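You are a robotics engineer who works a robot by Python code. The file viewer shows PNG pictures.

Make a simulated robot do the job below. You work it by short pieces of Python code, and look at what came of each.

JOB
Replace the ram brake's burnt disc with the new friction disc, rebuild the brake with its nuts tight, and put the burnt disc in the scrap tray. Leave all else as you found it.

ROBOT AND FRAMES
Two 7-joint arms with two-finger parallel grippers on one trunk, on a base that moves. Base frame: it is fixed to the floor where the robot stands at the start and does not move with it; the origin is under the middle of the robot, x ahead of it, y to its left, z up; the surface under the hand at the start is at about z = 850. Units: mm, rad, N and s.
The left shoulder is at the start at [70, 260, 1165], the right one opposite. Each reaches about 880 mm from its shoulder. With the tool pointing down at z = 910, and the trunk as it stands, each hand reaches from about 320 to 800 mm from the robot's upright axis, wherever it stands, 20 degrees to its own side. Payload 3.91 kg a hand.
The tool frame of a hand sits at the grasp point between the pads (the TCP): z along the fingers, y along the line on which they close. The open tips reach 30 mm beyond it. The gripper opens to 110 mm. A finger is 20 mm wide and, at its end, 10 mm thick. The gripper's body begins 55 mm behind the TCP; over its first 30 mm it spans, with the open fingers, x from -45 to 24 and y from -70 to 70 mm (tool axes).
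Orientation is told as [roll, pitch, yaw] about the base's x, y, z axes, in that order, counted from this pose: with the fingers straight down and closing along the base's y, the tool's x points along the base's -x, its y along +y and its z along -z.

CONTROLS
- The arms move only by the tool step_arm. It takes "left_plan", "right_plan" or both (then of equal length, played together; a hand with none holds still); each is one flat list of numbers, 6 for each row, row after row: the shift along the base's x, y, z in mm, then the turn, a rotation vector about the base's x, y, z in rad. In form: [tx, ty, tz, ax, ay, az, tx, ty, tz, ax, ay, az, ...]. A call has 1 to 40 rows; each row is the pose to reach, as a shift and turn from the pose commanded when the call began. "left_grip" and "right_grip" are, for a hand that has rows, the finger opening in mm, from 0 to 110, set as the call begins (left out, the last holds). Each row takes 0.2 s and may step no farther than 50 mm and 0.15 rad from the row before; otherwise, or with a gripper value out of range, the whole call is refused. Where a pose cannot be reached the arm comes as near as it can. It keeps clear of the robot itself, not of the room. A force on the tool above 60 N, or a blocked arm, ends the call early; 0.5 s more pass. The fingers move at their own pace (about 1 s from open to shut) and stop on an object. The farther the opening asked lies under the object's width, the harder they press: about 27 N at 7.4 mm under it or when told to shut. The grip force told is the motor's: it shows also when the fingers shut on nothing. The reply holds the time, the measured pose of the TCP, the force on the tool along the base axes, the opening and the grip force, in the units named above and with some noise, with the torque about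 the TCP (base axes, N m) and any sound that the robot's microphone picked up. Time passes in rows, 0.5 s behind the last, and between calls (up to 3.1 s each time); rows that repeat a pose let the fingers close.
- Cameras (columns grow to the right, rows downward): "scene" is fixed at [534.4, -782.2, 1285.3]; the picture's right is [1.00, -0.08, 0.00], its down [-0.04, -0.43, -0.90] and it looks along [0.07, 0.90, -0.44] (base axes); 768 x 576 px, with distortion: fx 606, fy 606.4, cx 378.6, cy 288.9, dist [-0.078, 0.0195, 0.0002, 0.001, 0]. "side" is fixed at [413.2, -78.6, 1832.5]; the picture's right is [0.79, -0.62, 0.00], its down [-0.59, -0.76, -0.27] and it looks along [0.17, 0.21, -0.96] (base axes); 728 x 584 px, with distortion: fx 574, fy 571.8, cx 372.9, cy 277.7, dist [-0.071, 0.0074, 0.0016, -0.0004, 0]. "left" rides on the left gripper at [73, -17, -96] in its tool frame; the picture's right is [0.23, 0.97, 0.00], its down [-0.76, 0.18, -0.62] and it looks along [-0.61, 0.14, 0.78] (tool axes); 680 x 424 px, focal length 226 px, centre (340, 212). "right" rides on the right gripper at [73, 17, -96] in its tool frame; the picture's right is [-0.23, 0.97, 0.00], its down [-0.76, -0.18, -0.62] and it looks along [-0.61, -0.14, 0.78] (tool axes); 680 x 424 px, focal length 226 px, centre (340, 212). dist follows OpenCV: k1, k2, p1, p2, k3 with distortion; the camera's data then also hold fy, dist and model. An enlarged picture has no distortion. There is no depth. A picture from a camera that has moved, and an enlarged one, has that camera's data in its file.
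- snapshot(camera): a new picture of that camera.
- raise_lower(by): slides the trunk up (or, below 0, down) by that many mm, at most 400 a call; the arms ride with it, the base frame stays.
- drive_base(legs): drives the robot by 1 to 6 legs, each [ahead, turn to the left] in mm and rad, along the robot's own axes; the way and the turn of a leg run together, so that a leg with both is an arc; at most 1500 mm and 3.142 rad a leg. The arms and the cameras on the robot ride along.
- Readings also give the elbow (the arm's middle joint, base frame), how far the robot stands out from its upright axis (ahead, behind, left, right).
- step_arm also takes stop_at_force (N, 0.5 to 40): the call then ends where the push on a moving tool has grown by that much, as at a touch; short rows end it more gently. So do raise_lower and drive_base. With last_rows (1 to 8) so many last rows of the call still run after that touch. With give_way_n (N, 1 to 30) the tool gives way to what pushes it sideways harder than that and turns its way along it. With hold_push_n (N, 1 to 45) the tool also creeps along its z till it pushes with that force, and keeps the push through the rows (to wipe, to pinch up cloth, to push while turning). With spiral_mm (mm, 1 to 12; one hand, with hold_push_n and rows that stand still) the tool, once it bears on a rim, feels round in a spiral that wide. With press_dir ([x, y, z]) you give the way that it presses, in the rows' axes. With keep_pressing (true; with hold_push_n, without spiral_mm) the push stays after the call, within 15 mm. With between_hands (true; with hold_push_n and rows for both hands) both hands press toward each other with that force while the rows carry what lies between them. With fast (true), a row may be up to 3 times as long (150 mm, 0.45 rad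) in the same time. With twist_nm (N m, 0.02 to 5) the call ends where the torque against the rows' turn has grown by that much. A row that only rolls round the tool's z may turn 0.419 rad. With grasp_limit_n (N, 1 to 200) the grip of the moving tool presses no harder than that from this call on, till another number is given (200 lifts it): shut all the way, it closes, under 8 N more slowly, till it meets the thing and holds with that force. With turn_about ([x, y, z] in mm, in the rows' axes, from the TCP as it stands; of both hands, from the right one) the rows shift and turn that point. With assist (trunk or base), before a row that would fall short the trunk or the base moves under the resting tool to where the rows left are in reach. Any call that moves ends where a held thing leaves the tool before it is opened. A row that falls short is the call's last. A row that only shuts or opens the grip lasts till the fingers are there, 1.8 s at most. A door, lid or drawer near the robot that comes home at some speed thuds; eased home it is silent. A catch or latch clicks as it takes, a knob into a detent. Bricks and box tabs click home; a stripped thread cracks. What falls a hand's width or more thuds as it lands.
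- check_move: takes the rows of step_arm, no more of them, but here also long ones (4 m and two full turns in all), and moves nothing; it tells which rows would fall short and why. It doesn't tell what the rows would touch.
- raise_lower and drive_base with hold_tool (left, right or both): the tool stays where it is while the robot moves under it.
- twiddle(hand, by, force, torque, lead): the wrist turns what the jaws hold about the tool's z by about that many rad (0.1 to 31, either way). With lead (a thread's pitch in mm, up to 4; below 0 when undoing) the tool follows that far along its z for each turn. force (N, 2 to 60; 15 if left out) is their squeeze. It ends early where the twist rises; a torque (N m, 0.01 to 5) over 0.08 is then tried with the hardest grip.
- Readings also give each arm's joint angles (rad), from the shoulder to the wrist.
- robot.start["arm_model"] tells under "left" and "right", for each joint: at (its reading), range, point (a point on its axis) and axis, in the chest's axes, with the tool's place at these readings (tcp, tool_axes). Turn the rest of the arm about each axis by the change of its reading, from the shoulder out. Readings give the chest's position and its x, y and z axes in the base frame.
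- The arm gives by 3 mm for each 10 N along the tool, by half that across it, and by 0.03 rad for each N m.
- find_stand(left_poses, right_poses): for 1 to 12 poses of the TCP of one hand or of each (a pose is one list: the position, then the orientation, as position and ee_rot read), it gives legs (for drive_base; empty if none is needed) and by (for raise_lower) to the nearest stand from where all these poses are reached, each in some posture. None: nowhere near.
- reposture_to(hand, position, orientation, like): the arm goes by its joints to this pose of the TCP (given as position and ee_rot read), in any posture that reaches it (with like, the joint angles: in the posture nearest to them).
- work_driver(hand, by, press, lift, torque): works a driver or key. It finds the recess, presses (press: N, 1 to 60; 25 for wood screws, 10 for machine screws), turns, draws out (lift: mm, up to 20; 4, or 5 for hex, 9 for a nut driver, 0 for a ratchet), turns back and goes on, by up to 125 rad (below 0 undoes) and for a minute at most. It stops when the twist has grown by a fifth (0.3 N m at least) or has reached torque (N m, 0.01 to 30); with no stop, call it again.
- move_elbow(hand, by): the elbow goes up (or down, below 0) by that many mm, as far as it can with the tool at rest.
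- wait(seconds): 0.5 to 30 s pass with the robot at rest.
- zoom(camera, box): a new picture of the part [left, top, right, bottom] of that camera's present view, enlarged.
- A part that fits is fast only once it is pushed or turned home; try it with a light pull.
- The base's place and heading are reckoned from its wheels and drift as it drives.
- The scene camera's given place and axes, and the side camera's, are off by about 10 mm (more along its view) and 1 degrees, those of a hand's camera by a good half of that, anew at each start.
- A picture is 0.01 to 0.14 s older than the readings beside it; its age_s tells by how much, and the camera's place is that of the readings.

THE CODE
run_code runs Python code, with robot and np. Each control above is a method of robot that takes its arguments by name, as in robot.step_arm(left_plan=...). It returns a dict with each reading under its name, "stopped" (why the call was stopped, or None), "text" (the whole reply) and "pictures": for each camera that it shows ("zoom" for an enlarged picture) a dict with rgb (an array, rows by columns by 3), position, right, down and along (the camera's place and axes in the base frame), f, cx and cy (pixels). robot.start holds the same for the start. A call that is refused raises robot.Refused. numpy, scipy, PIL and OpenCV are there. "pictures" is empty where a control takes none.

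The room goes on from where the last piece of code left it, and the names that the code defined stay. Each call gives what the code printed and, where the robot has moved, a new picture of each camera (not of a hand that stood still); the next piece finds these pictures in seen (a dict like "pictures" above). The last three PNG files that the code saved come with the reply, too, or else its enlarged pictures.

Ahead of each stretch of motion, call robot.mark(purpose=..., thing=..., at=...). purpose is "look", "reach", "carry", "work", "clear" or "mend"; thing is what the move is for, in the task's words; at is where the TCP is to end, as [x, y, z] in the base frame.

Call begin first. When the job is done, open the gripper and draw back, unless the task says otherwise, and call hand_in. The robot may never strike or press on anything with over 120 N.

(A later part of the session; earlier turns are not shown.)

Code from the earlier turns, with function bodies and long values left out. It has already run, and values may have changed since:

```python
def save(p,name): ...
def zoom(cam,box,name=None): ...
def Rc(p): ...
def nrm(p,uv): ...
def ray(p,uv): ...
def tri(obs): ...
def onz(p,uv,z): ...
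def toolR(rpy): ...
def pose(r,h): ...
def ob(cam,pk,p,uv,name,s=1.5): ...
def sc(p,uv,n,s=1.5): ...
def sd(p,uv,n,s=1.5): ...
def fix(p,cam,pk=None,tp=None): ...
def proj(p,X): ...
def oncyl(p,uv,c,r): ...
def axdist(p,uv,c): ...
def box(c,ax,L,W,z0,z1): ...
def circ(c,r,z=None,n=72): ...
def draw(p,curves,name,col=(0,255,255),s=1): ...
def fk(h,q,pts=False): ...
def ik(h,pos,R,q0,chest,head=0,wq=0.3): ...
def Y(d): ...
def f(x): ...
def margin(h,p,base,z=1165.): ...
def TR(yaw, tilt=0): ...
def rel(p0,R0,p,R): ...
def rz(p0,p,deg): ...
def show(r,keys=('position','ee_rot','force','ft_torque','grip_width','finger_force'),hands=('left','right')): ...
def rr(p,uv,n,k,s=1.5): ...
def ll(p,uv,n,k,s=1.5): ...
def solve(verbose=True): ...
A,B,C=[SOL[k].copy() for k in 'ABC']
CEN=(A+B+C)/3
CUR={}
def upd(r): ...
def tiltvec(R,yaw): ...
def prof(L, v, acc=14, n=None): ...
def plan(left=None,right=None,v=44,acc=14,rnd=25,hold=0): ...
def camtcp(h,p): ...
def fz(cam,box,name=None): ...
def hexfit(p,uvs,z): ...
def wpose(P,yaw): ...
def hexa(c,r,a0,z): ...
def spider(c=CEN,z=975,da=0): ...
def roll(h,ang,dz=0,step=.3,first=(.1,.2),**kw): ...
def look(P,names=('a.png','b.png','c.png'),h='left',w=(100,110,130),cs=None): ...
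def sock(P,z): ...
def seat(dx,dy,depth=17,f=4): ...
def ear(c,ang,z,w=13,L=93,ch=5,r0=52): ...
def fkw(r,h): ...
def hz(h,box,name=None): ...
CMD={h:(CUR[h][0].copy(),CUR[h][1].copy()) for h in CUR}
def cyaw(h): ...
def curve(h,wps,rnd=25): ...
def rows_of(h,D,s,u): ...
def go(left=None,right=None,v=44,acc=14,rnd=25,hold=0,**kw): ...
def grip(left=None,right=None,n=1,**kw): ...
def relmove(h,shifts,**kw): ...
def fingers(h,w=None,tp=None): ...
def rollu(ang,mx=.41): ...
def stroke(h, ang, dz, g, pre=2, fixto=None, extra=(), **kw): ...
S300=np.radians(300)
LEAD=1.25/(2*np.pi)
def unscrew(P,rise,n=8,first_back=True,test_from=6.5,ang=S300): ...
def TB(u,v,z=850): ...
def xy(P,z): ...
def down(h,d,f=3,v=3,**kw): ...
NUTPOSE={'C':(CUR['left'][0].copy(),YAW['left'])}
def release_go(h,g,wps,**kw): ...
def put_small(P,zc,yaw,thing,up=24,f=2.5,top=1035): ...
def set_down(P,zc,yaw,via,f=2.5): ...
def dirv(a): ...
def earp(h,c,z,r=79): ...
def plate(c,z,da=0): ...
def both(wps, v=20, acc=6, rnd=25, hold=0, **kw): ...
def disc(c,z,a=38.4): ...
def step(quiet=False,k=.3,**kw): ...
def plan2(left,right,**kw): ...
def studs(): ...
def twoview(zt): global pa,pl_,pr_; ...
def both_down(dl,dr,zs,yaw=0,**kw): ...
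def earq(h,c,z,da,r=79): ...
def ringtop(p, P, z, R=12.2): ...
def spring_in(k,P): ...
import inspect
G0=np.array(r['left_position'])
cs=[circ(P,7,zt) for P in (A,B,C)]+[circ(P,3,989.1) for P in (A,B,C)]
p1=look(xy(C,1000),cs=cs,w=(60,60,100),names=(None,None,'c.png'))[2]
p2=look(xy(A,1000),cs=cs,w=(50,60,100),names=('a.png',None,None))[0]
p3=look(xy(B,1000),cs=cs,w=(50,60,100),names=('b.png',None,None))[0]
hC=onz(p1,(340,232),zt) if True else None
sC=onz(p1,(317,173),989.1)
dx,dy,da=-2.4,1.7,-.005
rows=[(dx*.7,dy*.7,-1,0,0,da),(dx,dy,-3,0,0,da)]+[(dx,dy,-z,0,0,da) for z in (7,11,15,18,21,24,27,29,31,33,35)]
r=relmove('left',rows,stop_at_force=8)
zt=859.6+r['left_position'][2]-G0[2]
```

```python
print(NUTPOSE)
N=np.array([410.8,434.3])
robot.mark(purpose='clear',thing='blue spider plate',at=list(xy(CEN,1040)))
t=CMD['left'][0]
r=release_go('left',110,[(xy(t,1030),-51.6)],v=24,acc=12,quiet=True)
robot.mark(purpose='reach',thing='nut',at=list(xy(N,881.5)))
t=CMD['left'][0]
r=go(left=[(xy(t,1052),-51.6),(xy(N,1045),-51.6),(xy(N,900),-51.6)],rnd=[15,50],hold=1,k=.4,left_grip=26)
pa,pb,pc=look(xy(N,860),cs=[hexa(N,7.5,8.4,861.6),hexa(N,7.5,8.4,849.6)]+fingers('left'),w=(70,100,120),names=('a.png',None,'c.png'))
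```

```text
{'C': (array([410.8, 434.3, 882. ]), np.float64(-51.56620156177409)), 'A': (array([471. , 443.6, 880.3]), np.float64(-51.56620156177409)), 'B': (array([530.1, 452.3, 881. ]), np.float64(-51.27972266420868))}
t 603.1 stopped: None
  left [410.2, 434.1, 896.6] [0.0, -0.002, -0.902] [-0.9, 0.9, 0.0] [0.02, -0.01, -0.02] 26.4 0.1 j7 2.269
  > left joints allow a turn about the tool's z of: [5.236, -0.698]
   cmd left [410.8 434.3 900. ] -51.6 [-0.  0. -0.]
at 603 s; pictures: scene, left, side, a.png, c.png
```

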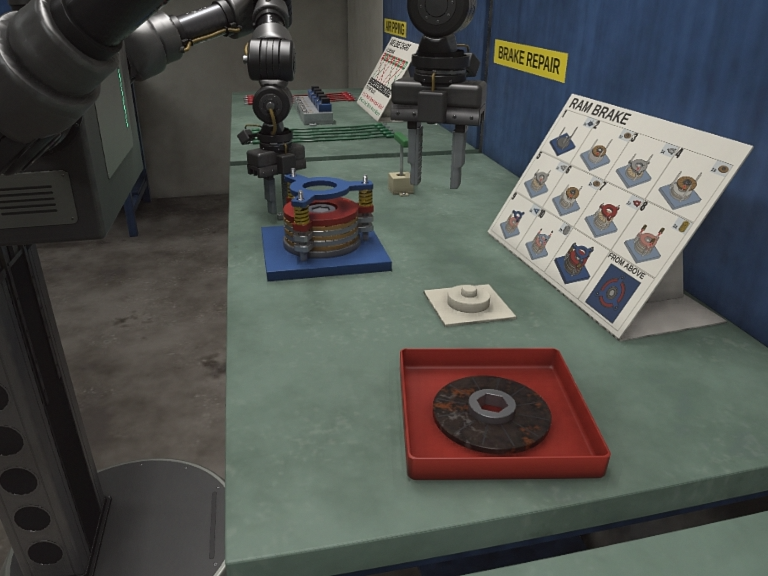

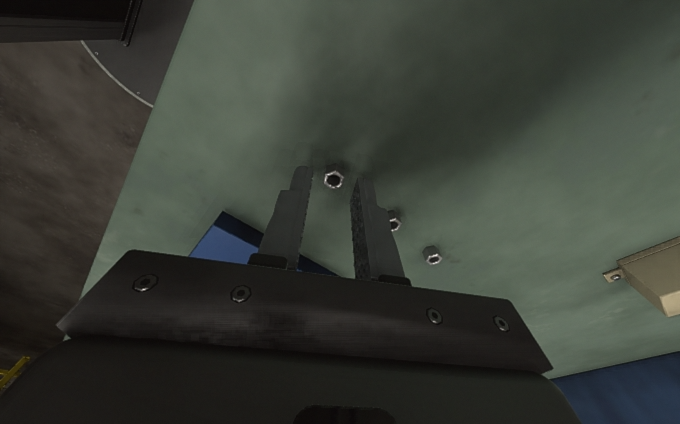

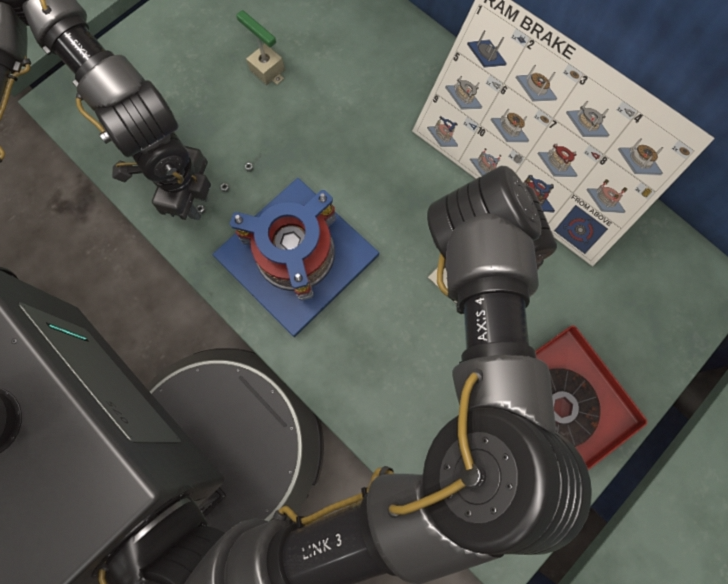

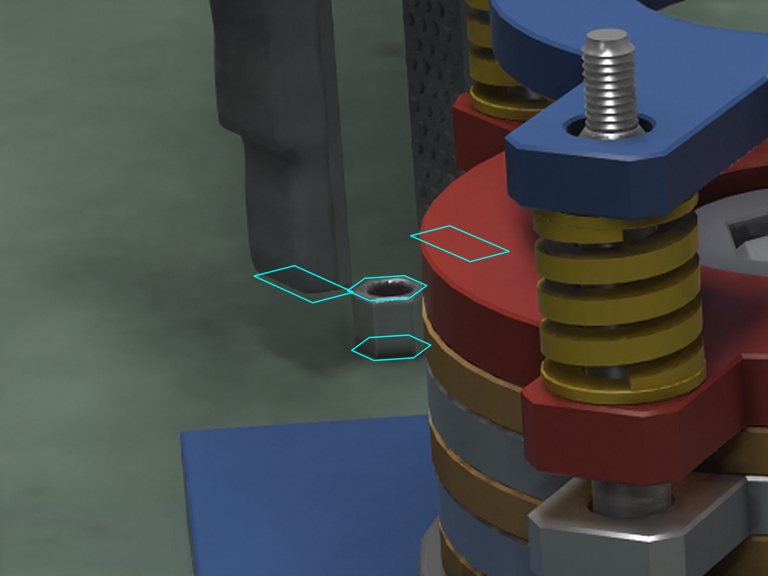

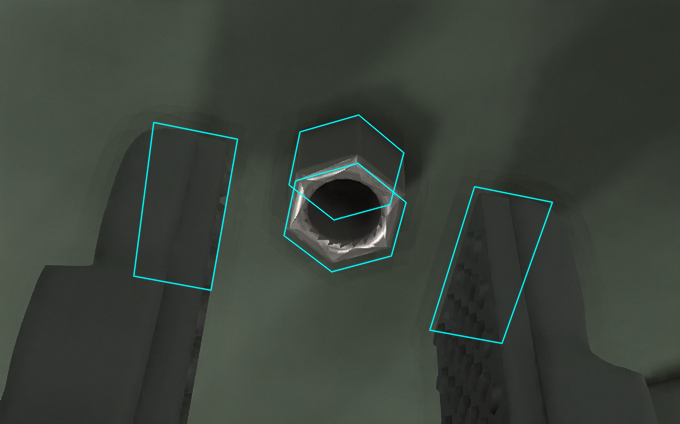

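```python
def nut_get(N,P,yaw):
    r=go(left=[(xy(N,882),-51.6)],v=8,acc=4,stop_at_force=4,quiet=True);print(r['left_position'],r['stopped'])
    r=grip(left=8.5,quiet=True);z0=r['left_position'][2];print(r['left_position'],r['left_grip_width'],r['left_force']);assert 11.5<r['left_grip_width']<13.6
    robot.mark(purpose='carry',thing='nut',at=list(xy(P,z0+132)))
    t=CMD['left'][0]
    r=go(left=[(xy(t,1048),-51.6),(xy(P,1048),yaw),(xy(P,z0+144),yaw)],rnd=[45,10],v=38,acc=9,hold=1,k=.4)
    zb=849.6+r['left_position'][2]-z0
    print('nut bottom',zb)
    ps=look(xy(P,996),cs=[hexa(P,7.5,yaw,zb+12),hexa(P,7.5,yaw,zb),circ(P,4,zb+12),circ(P,3,989.1),circ(P,7,975)],w=(50,100,100),names=('a.png',None,'c.png'))
    return z0,zb,ps
z0,zb,ps=nut_get(N+[-.2,.3],C,-41.6)
```

```text
[409.7, 436.2, 881.8] None
[412.0, 434.7, 882.5] 12.3 [0.3, 0.6, 0.2]
t 608.2 stopped: None
  left [449.4, 320.2, 1026.0] [0.003, -0.001, -0.724] [-0.4, -0.5, 0.7] [0.02, 0.03, -0.04] 12.3 14.3 j7 2.62
  > left joints allow a turn about the tool's z of: [5.585, -0.349]
   cmd left [ 450.35  318.99 1026.3 ] -41.6 [ 0.63 -1.09  0.  ]
nut bottom 993.0999999999999
at 608 s; pictures: scene, left, side, a.png, c.png
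```

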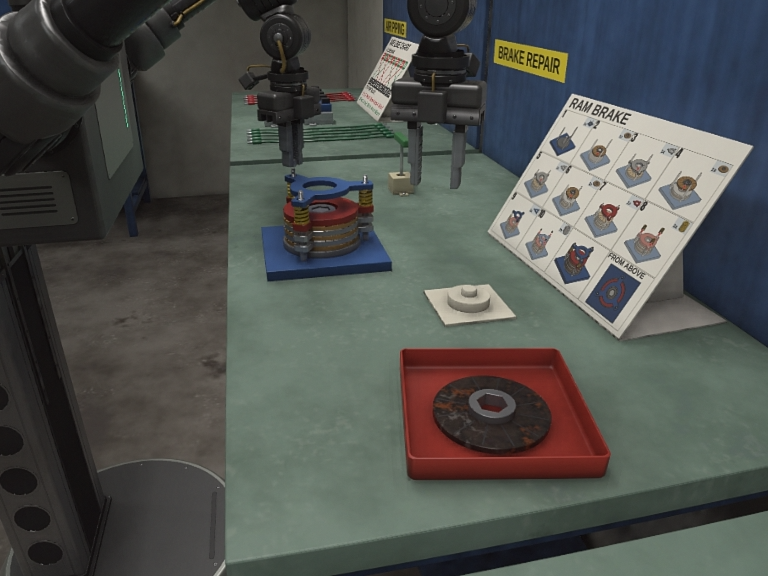

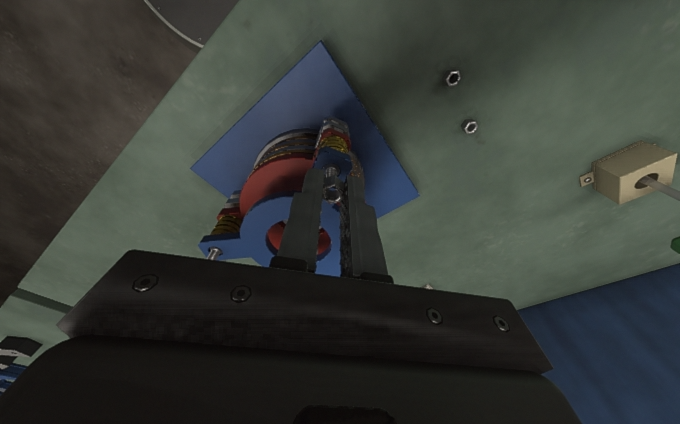

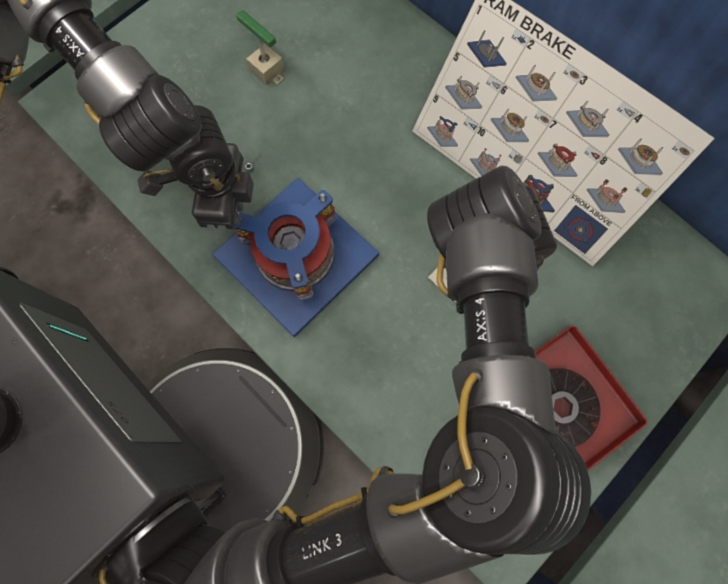

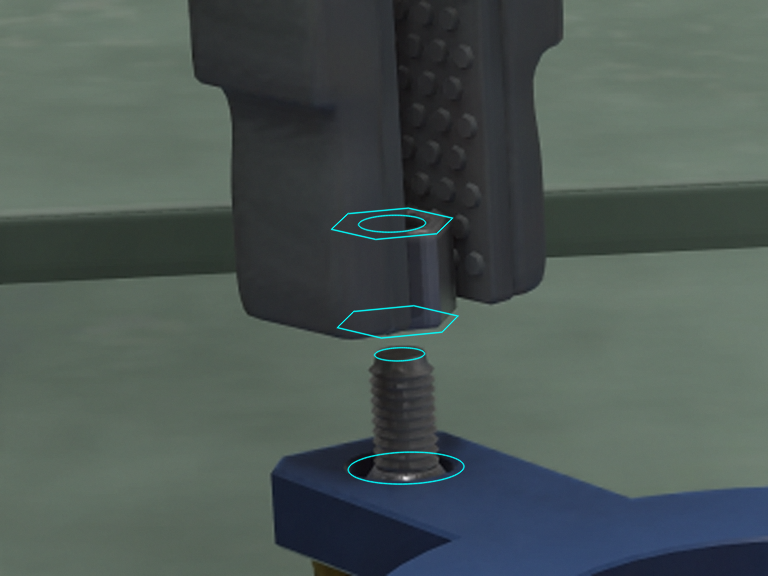

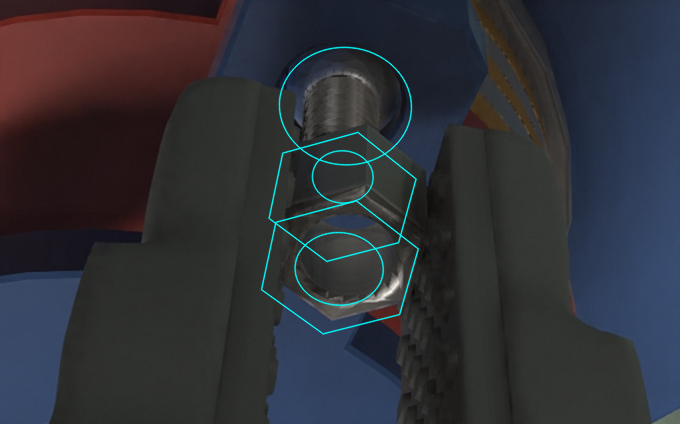

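```python
dx,dy=-.1,-1.45
rows=[(dx,dy,-1),(dx,dy,-2.5)]+[(dx,dy,-z) for z in (4,6,8,10,12,13.5,15)]
r=relmove('left',rows,stop_at_force=3)
def nutlook(P,z0,names=('a.png',None,'c.png')):
    zb=849.6+CUR['left'][0][2]-z0;yaw=cyaw('left');print('nut bottom',zb)
    return look(xy(P,zb+4),cs=[hexa(P,7.5,yaw,zb+12),hexa(P,7.5,yaw,zb),circ(P,4,zb+12),circ(P,3,989.1),circ(P,7,975)],w=(50,100,100),names=names)
ps=nutlook(C,z0)
```

```text
t 610.4 stopped: stopped in row 8 (left hand): the force on the tool changed by as much as was asked; the commanded pose now lies on the row's line, as far along as the tool got
  left [450.6, 319.3, 1013.4] [0.003, -0.001, -0.724] [-0.3, 1.9, 1.6] [0.01, 0.01, 0.01] 12.3 14.2 j7 2.625
  > left joints allow a turn about the tool's z of: [5.585, -0.349]
  > stopped in row 8 (left hand): the force on the tool changed by as much as was asked; the commanded pose now lies on the row's line, as far along as the tool got
   cmd left [ 450.25  317.54 1013.43] -41.6 [ 0.63 -1.09  0.  ]
nut bottom 980.5
at 610 s; pictures: scene, left, side, a.png, c.png
```

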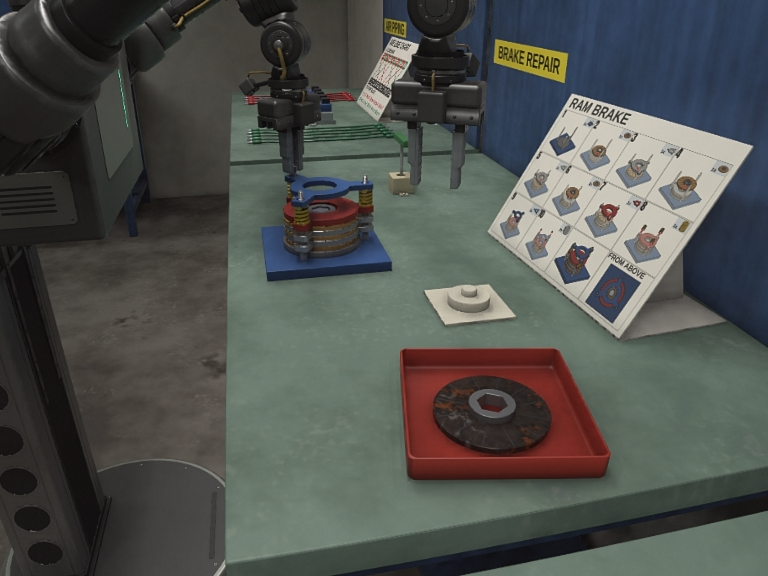

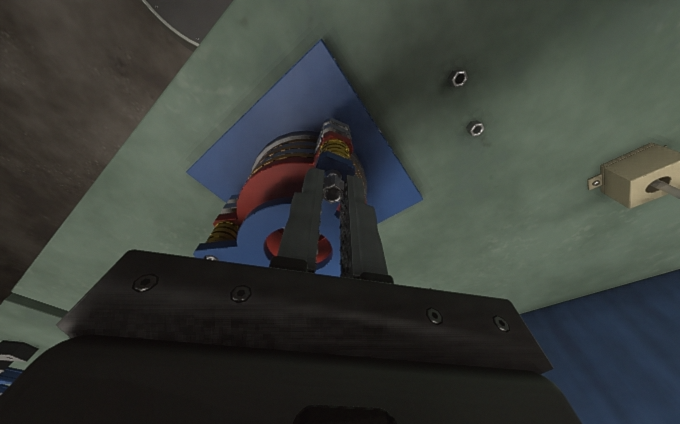

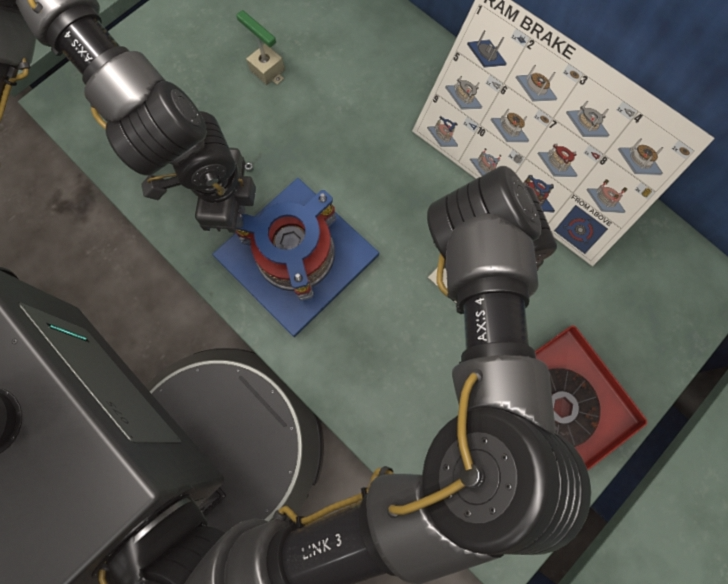

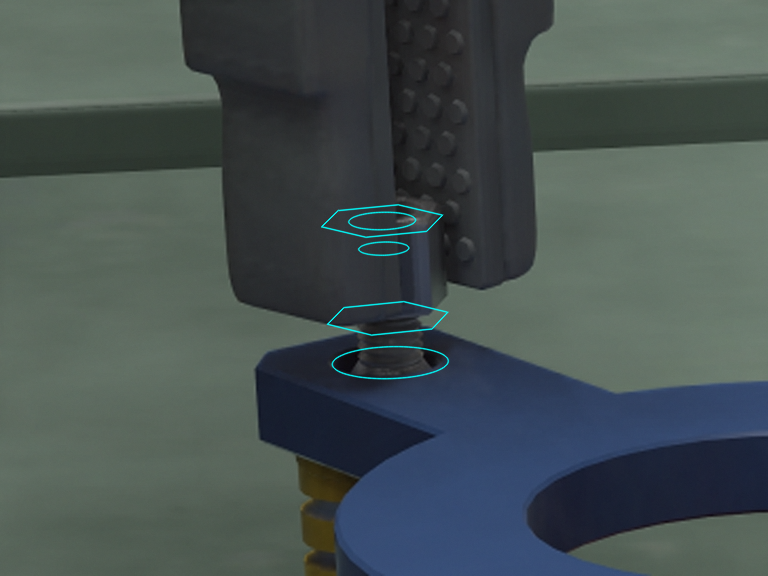

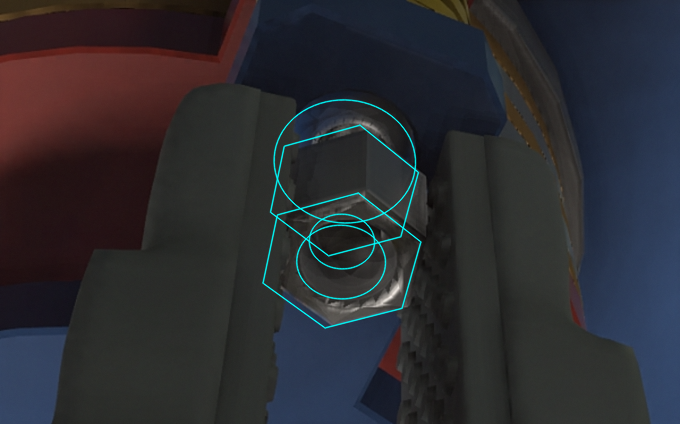

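```python
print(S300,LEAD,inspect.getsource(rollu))
robot.mark(purpose='work',thing='nut',at=list(xy(C,1007.5)))
r=stroke('left',-S300,-S300*LEAD-.2,None,pre=1,fixto=[450.6,318.2,1012.9],twist_nm=.35)
ps=nutlook(C,z0)
```

```text
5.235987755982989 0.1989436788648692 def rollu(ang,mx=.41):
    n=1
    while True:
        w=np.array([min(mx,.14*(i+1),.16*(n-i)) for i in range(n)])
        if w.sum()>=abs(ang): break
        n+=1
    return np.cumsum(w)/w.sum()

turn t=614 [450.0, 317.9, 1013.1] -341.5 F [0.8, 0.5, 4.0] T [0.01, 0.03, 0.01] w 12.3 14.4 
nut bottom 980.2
at 614 s; pictures: scene, left, side, a.png, c.png
```

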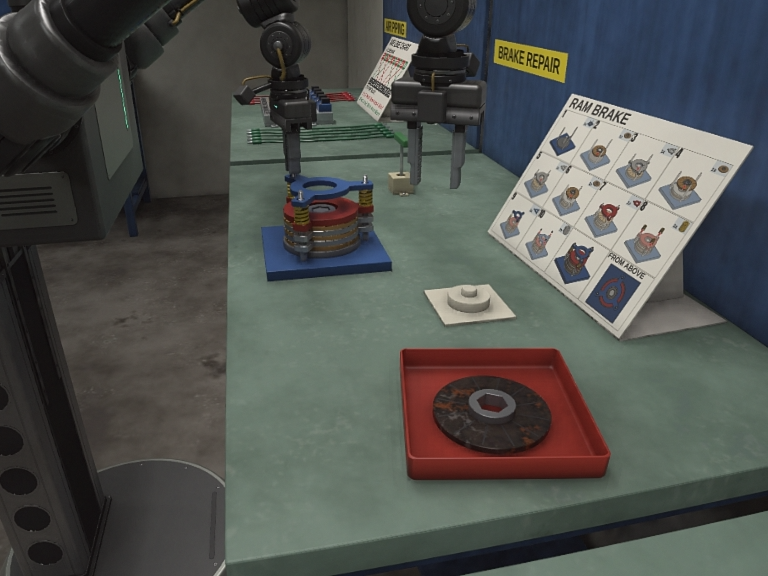

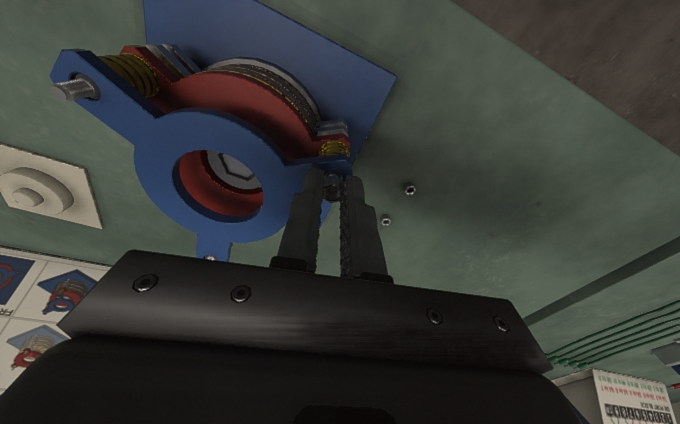

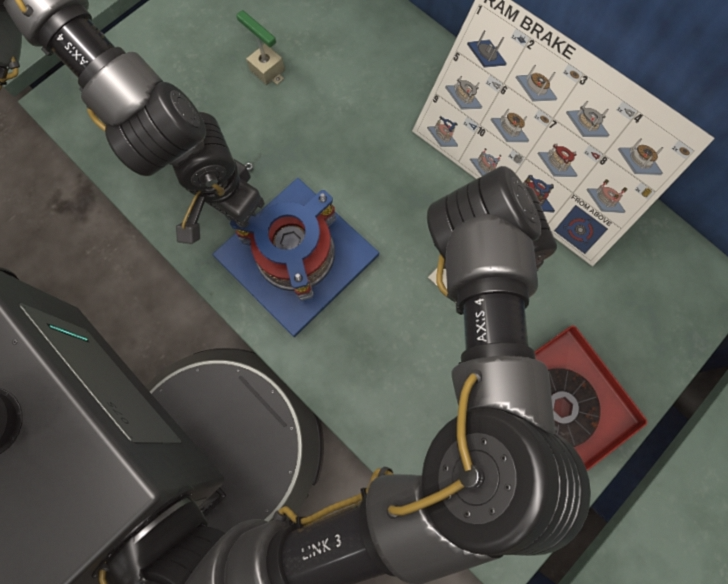

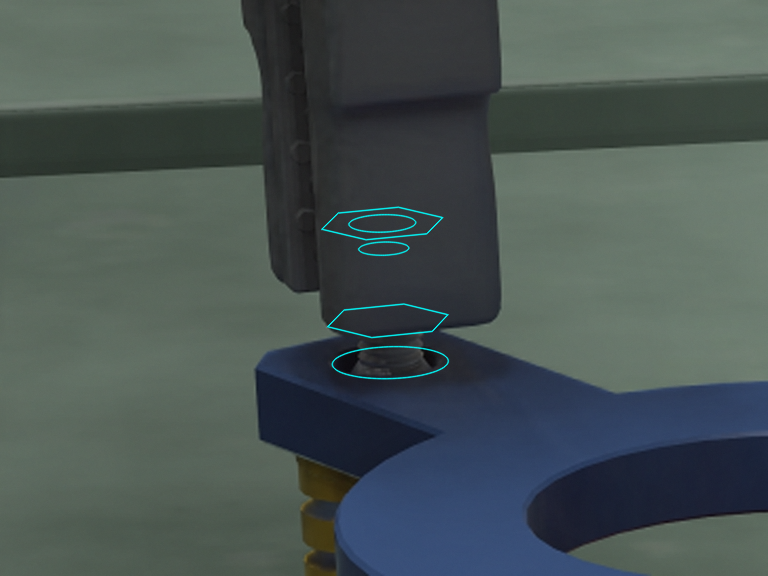

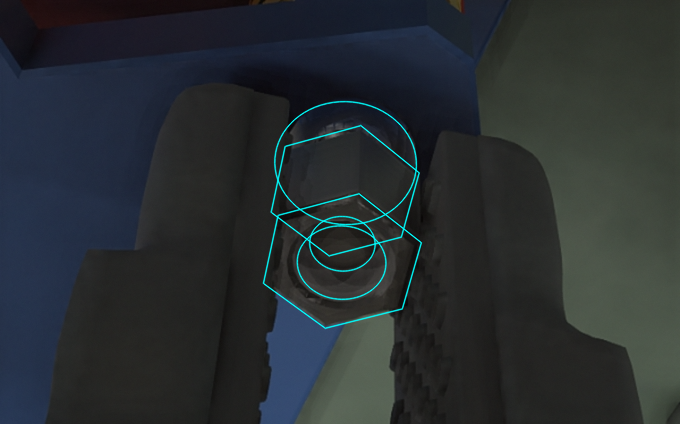

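```python
r=stroke('left',S300,0,22,fixto=[450.9,318.1,1012.6])
pa=look(xy(C,984),cs=[hexa(C,7.5,18.4,993),hexa(C,7.5,18.4,981),circ(C,3,989.1),circ(C,7,975)],w=(40,100,80),names=('b.png',None,None))[0]
r=stroke('left',-S300,-S300*LEAD-.8,8.5,twist_nm=.35)
ps=nutlook(C,z0)
```

```text
back t=618 [451.1, 317.6, 1012.5] -41.3 F [-0.6, 0.4, 0.2] T [0.03, -0.01, 0.02] w 21.5 0.0 
turn t=622 [451.5, 318.5, 1012.2] -341.5 F [2.4, 2.7, 0.7] T [0.05, -0.05, 0.0] w 12.5 14.2 
nut bottom 979.3000000000002
at 622 s; pictures: scene, side, b.png, a.png, c.png
```

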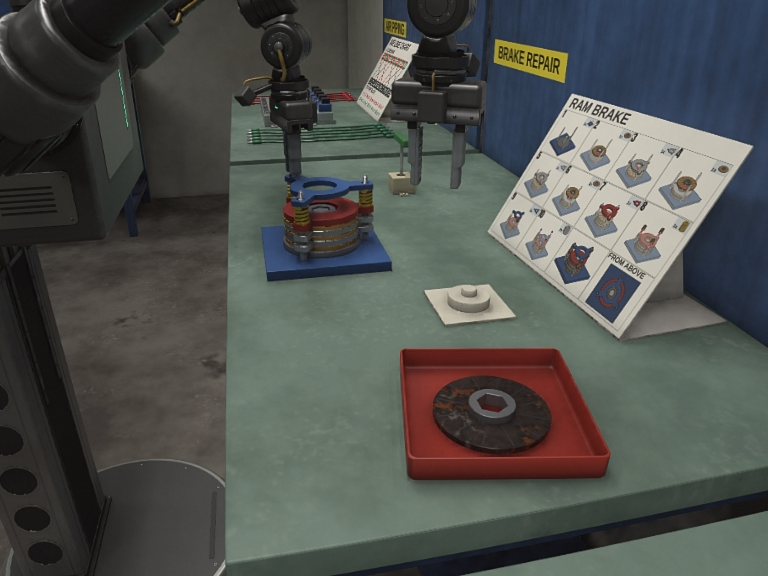

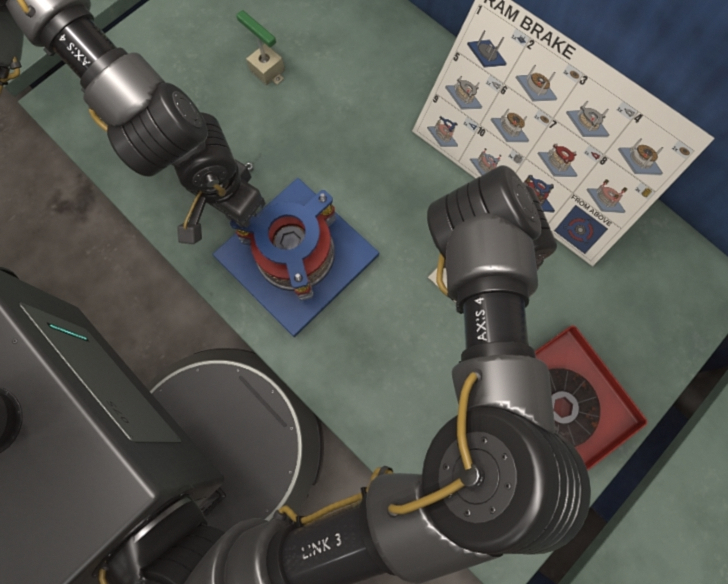

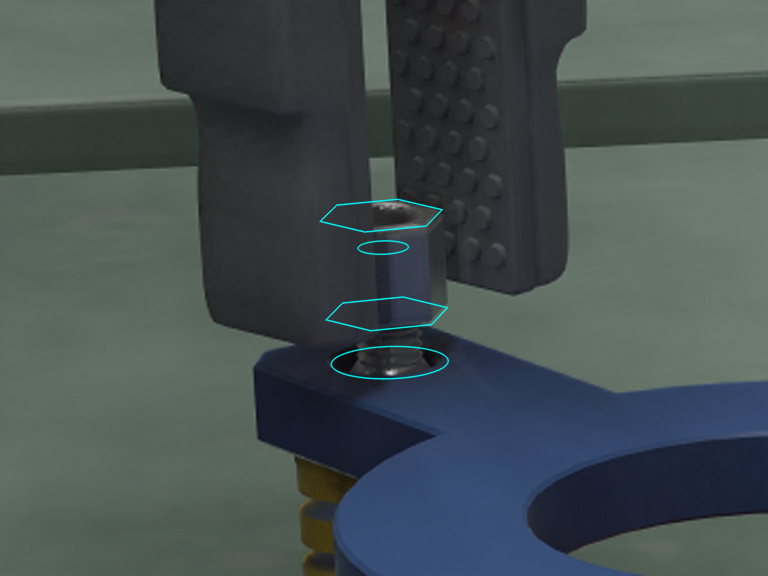

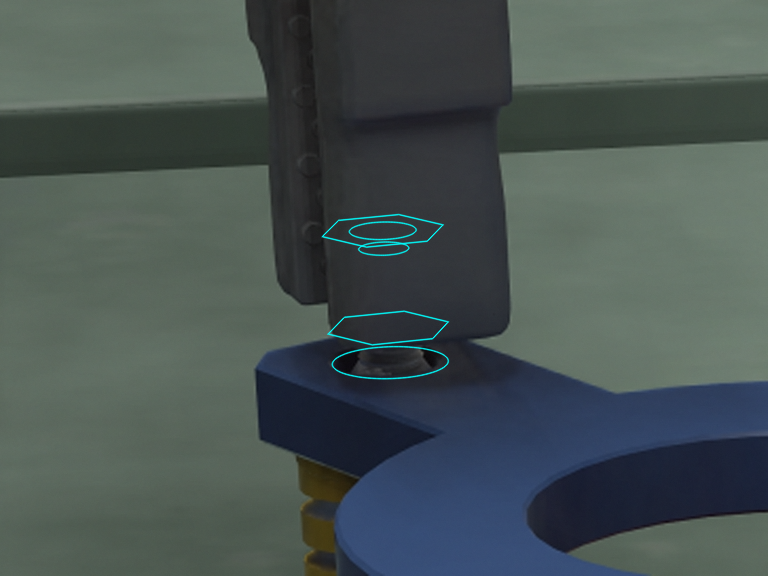

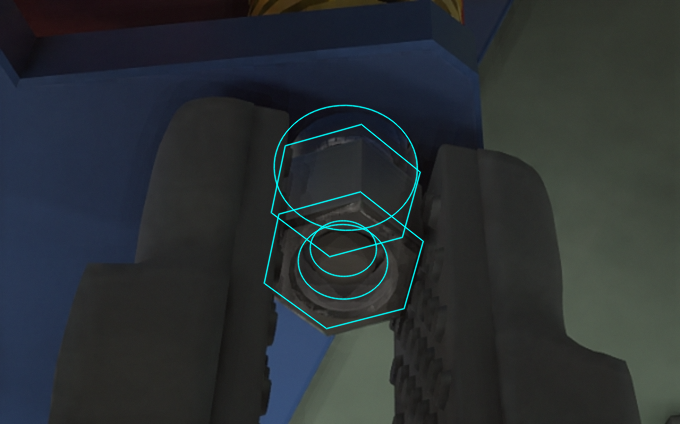

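```python
def screw(P,rise,n,shot=None):
    for i in range(n):
        r=stroke('left',S300,0,22,fixto=[P[0],P[1],1007.5+max(rise,1)])
        if shot is not None and i==shot:
            y=cyaw('left');print('expect bottom',975+rise)
            look(xy(P,984),cs=[hexa(P,7.5,y,987+rise),hexa(P,7.5,y,975+rise),circ(P,3,989.1),circ(P,7,975)],w=(40,100,80),names=('b.png',None,None))
        r=stroke('left',-S300,-S300*LEAD,8.5,twist_nm=.25)
        rise-=S300*LEAD
        if r['stopped']: return rise,True
    return rise,False
rise,done=screw(C,4.96,3,shot=2)
print(rise,done)
```

```text
back t=626 [450.7, 319.5, 1013.7] -41.1 F [0.3, 0.3, -0.7] T [0.01, -0.03, -0.02] w 21.7 0.1 
turn t=630 [451.1, 318.6, 1011.4] -341.8 F [-2.9, 0.0, -0.1] T [0.02, 0.04, 0.0] w 12.4 14.1 
back t=635 [450.7, 317.2, 1010.9] -41.1 F [-0.3, 0.8, 0.0] T [0.01, 0.03, -0.02] w 21.5 0.0 
turn t=639 [450.8, 318.3, 1010.0] -341.3 F [-3.5, 3.3, -0.1] T [-0.05, 0.0, 0.0] w 12.4 14.2 
back t=643 [450.6, 317.3, 1012.7] -41.2 F [1.1, 0.1, 0.9] T [0.02, 0.02, 0.01] w 21.6 0.0 
expect bottom 977.8766666666667
turn t=647 [450.2, 317.6, 1010.7] -341.4 F [-1.2, -0.4, 0.6] T [0.03, -0.06, -0.02] w 12.3 13.9 
1.8349999999999993 False
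at 647 s; pictures: scene, side, b.png
```

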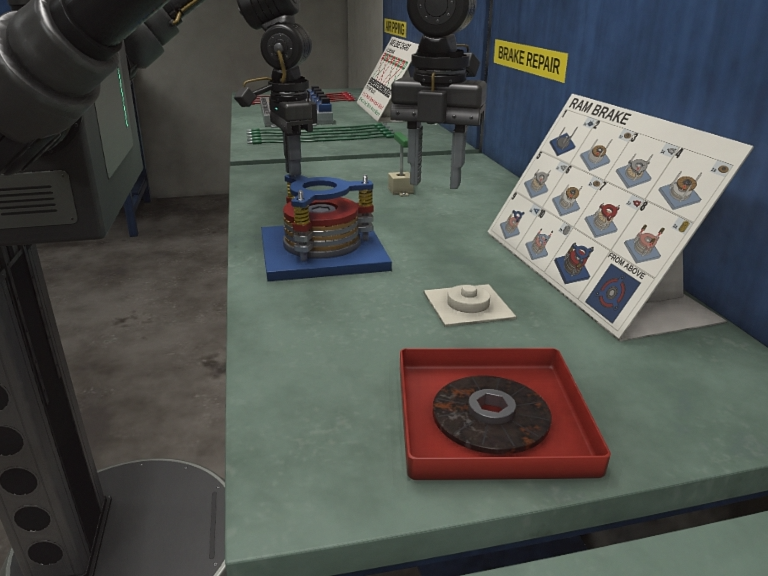

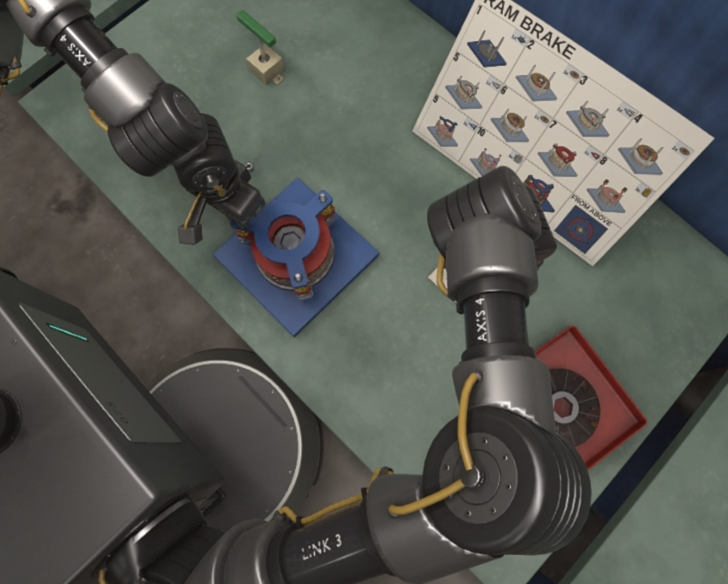

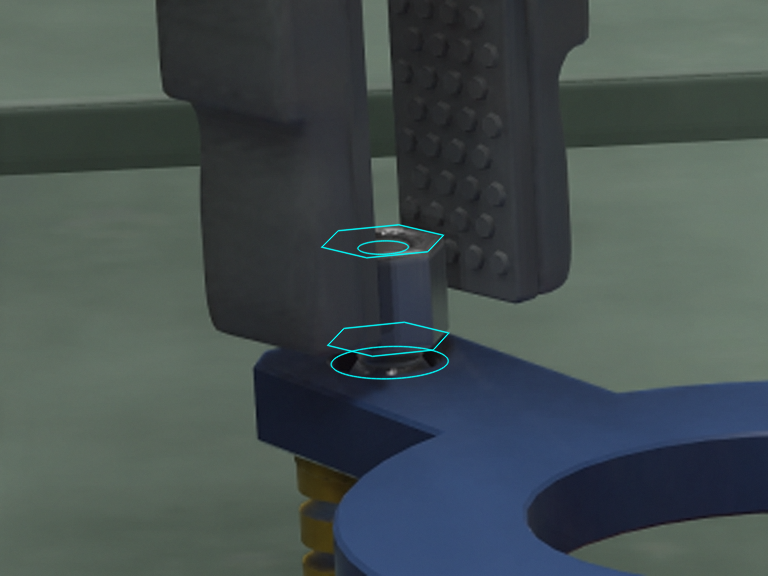

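```python
rise,done=screw(C,rise,2,shot=1)
print(rise,done)
ps=look(xy(C,984),cs=[hexa(C,7.5,cyaw('left'),987),hexa(C,7.5,cyaw('left'),975),circ(C,3,989.1)],w=(40,100,80),names=('a.png',None,'c.png'))
```

```text
back t=651 [450.7, 316.0, 1008.9] -41.4 F [-0.5, 0.3, 0.0] T [0.01, -0.03, -0.01] w 21.5 0.1 
turn t=655 [451.7, 318.7, 1007.2] -341.5 F [0.2, 2.6, -0.5] T [0.06, 0.01, 0.1] w 13.7 16.3 
back t=660 [450.0, 317.6, 1008.1] -41.2 F [0.5, -0.5, -0.2] T [0.01, -0.01, 0.03] w 21.5 0.0 
expect bottom 975.7933333333333
turn t=666 [451.0, 318.7, 1007.4] -341.3 F [0.1, 0.1, 0.8] T [0.02, 0.04, 0.15] w 13.6 17.3 
-0.24833333333333418 False
at 666 s; pictures: scene, side, b.png, a.png, c.png
```

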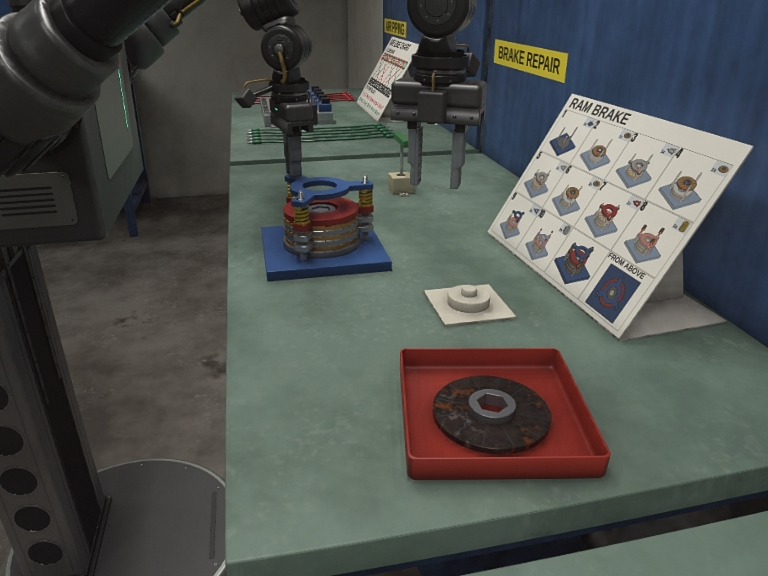

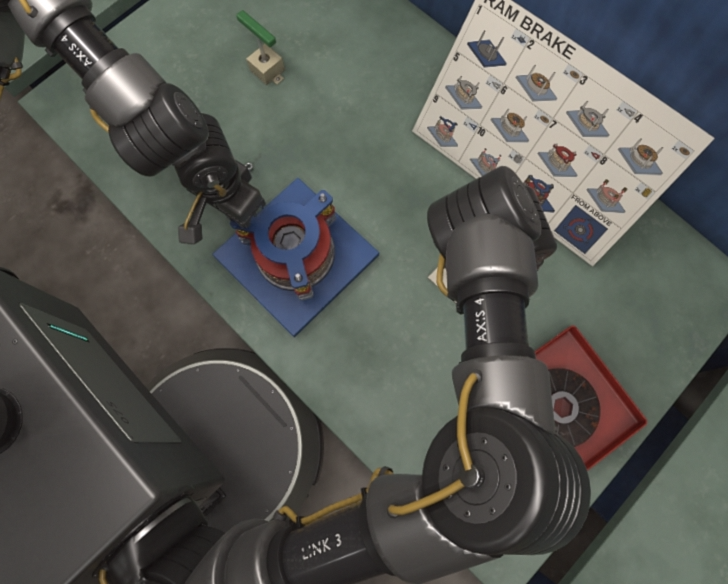

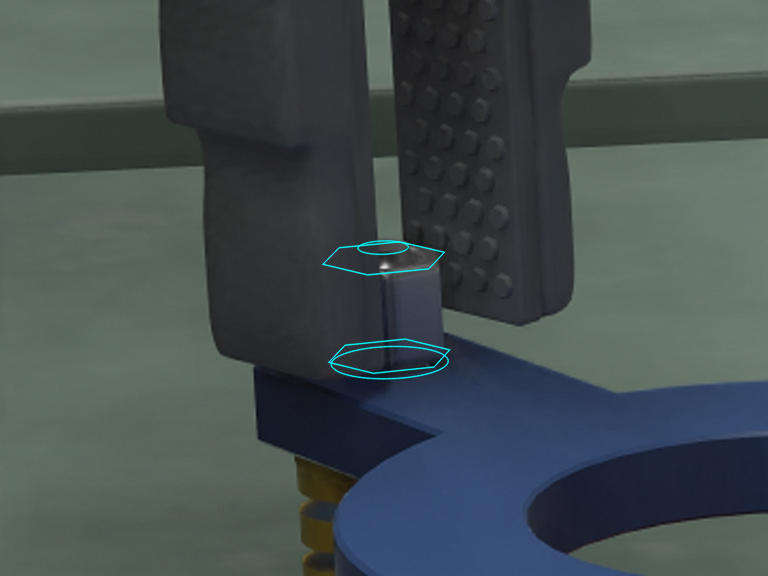

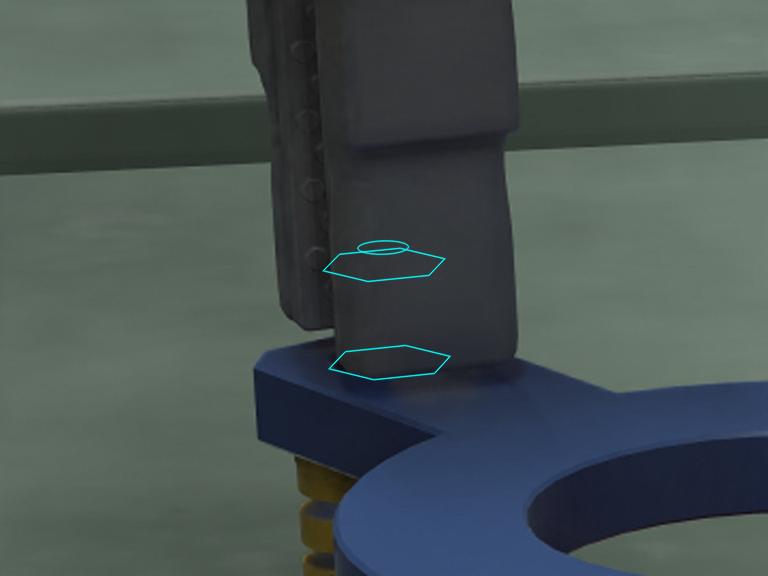

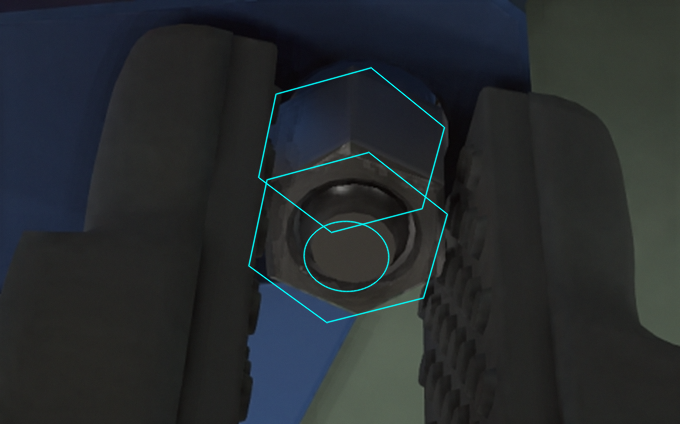

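```python
N=np.array([471.0,443.6])
robot.mark(purpose='reach',thing='nut',at=list(xy(N,882)))
t=CMD['left'][0]
r=release_go('left',26,[(xy(t,1048),-322),(xy(N,1048),-245),(xy(N,900),-171.6)],rnd=[20,60],hold=1,k=.4)
pa,pb,pc=look(xy(N,860),cs=[hexa(N,7.5,8.4,861.6),hexa(N,7.5,8.4,849.6)]+fingers('left'),w=(70,100,120),names=(None,None,'c.png'))
pa,pb,pc2=look(xy(C,984),cs=[hexa(C,7.5,33,987),hexa(C,7.5,33,975),circ(C,3,989.1)],w=(40,100,80),names=('a.png',None,None))
```

```text
t 671.3 stopped: None
  left [471.5, 444.7, 901.5] [0.001, -0.006, -3.0] [-0.1, 0.5, 0.2] [-0.03, 0.02, -0.02] 25.6 0.0 j7 -0.033
  > left joints allow a turn about the tool's z of: [2.967, -2.967]
   cmd left [471.2  444.04 900.6 ] -171.7 [-0.74  2.32  0.  ]
at 671 s; pictures: scene, left, side, c.png, a.png
```

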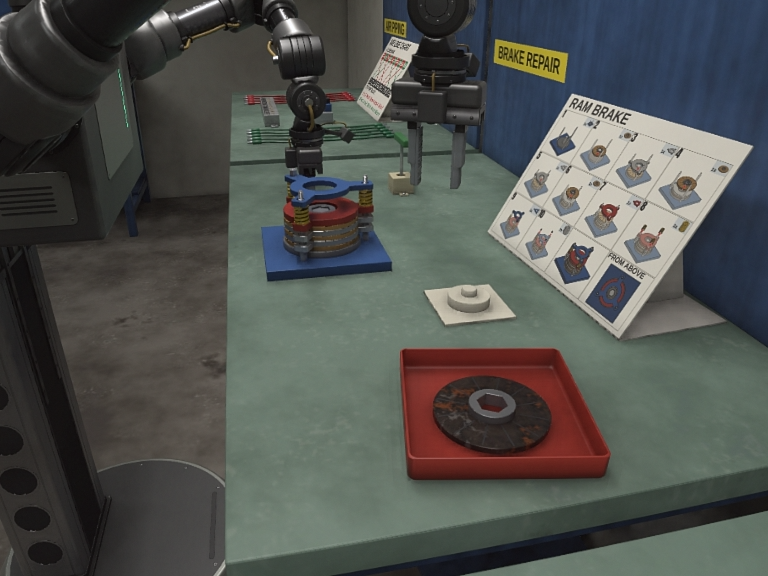

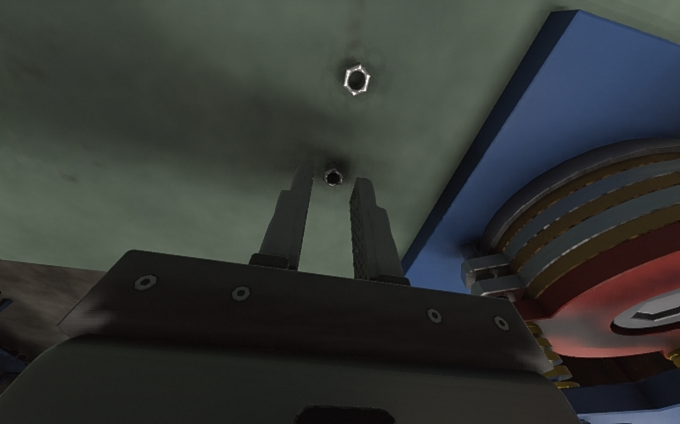

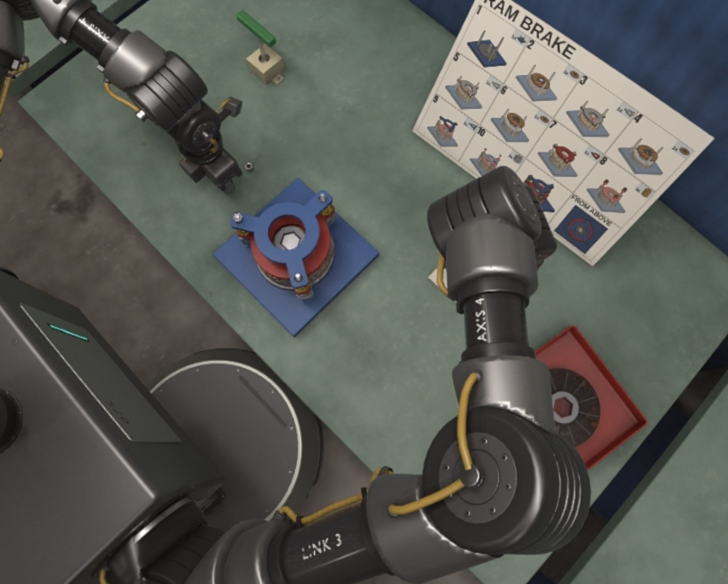

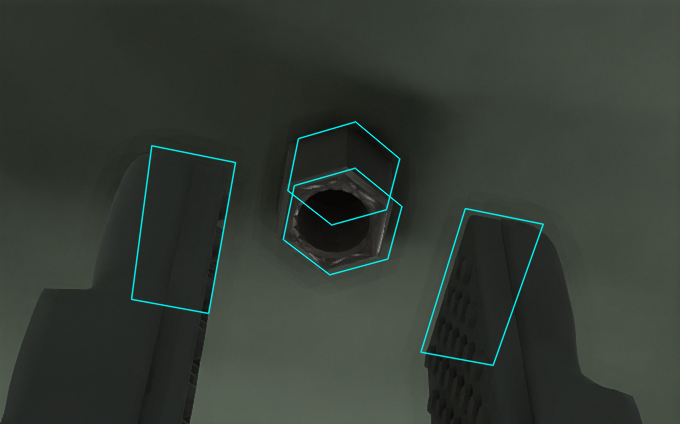

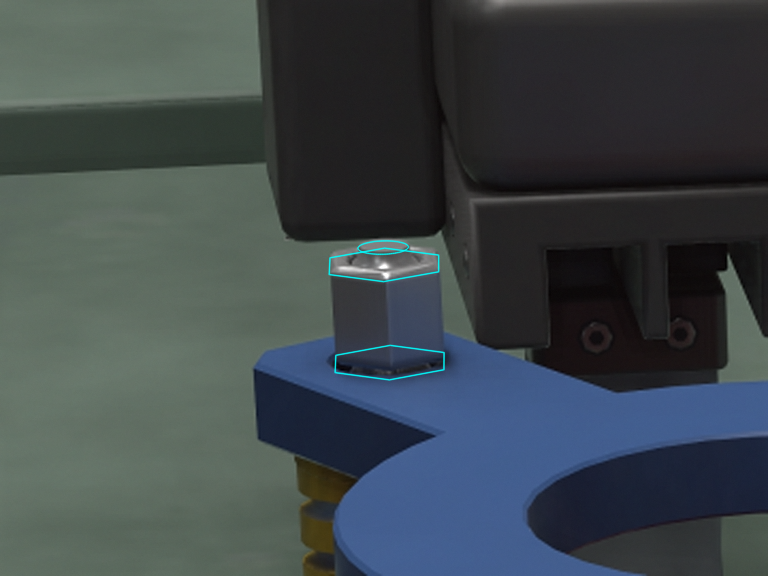

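```python
def nut_get(N,P,yaw,ym):
    y0=cyaw('left')
    r=go(left=[(xy(N,882),y0)],v=8,acc=4,stop_at_force=4,quiet=True);print(r['left_position'],r['stopped'])
    r=grip(left=8.5,quiet=True);z0=r['left_position'][2];print(r['left_position'],r['left_grip_width'],r['left_force']);assert 11.5<r['left_grip_width']<13.6
    robot.mark(purpose='carry',thing='nut',at=list(xy(P,z0+132)))
    t=CMD['left'][0]
    r=go(left=[(xy(t,1050),ym),(xy(P,1050),yaw),(xy(P,z0+144),yaw)],rnd=[45,10],v=42,acc=10,hold=1,k=.4)
    zb=849.6+r['left_position'][2]-z0
    print('nut bottom',zb)
    ps=look(xy(P,996),cs=[hexa(P,7.5,yaw,zb+12),hexa(P,7.5,yaw,zb),circ(P,4,zb+12),circ(P,3,989.1),circ(P,7,975)],w=(50,100,100),names=('a.png',None,'c.png'))
    return z0,zb,ps
z0,zb,ps=nut_get([470.8,444.4],A,-51.6,-135)
```

```text
[471.7, 445.1, 880.7] None
[472.0, 445.2, 881.2] 12.5 [-0.7, 0.8, -1.0]
t 677.9 stopped: None
  left [469.8, 180.8, 1024.4] [-0.006, 0.006, -0.898] [-0.8, 0.3, 0.7] [0.04, -0.01, -0.01] 12.5 14.2 j7 2.506
  > left joints allow a turn about the tool's z of: [5.585, -0.524]
   cmd left [ 470.46  180.95 1024.88] -51.5 [0.38 3.37 0.  ]
nut bottom 992.8
at 678 s; pictures: scene, left, side, a.png, c.png
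```

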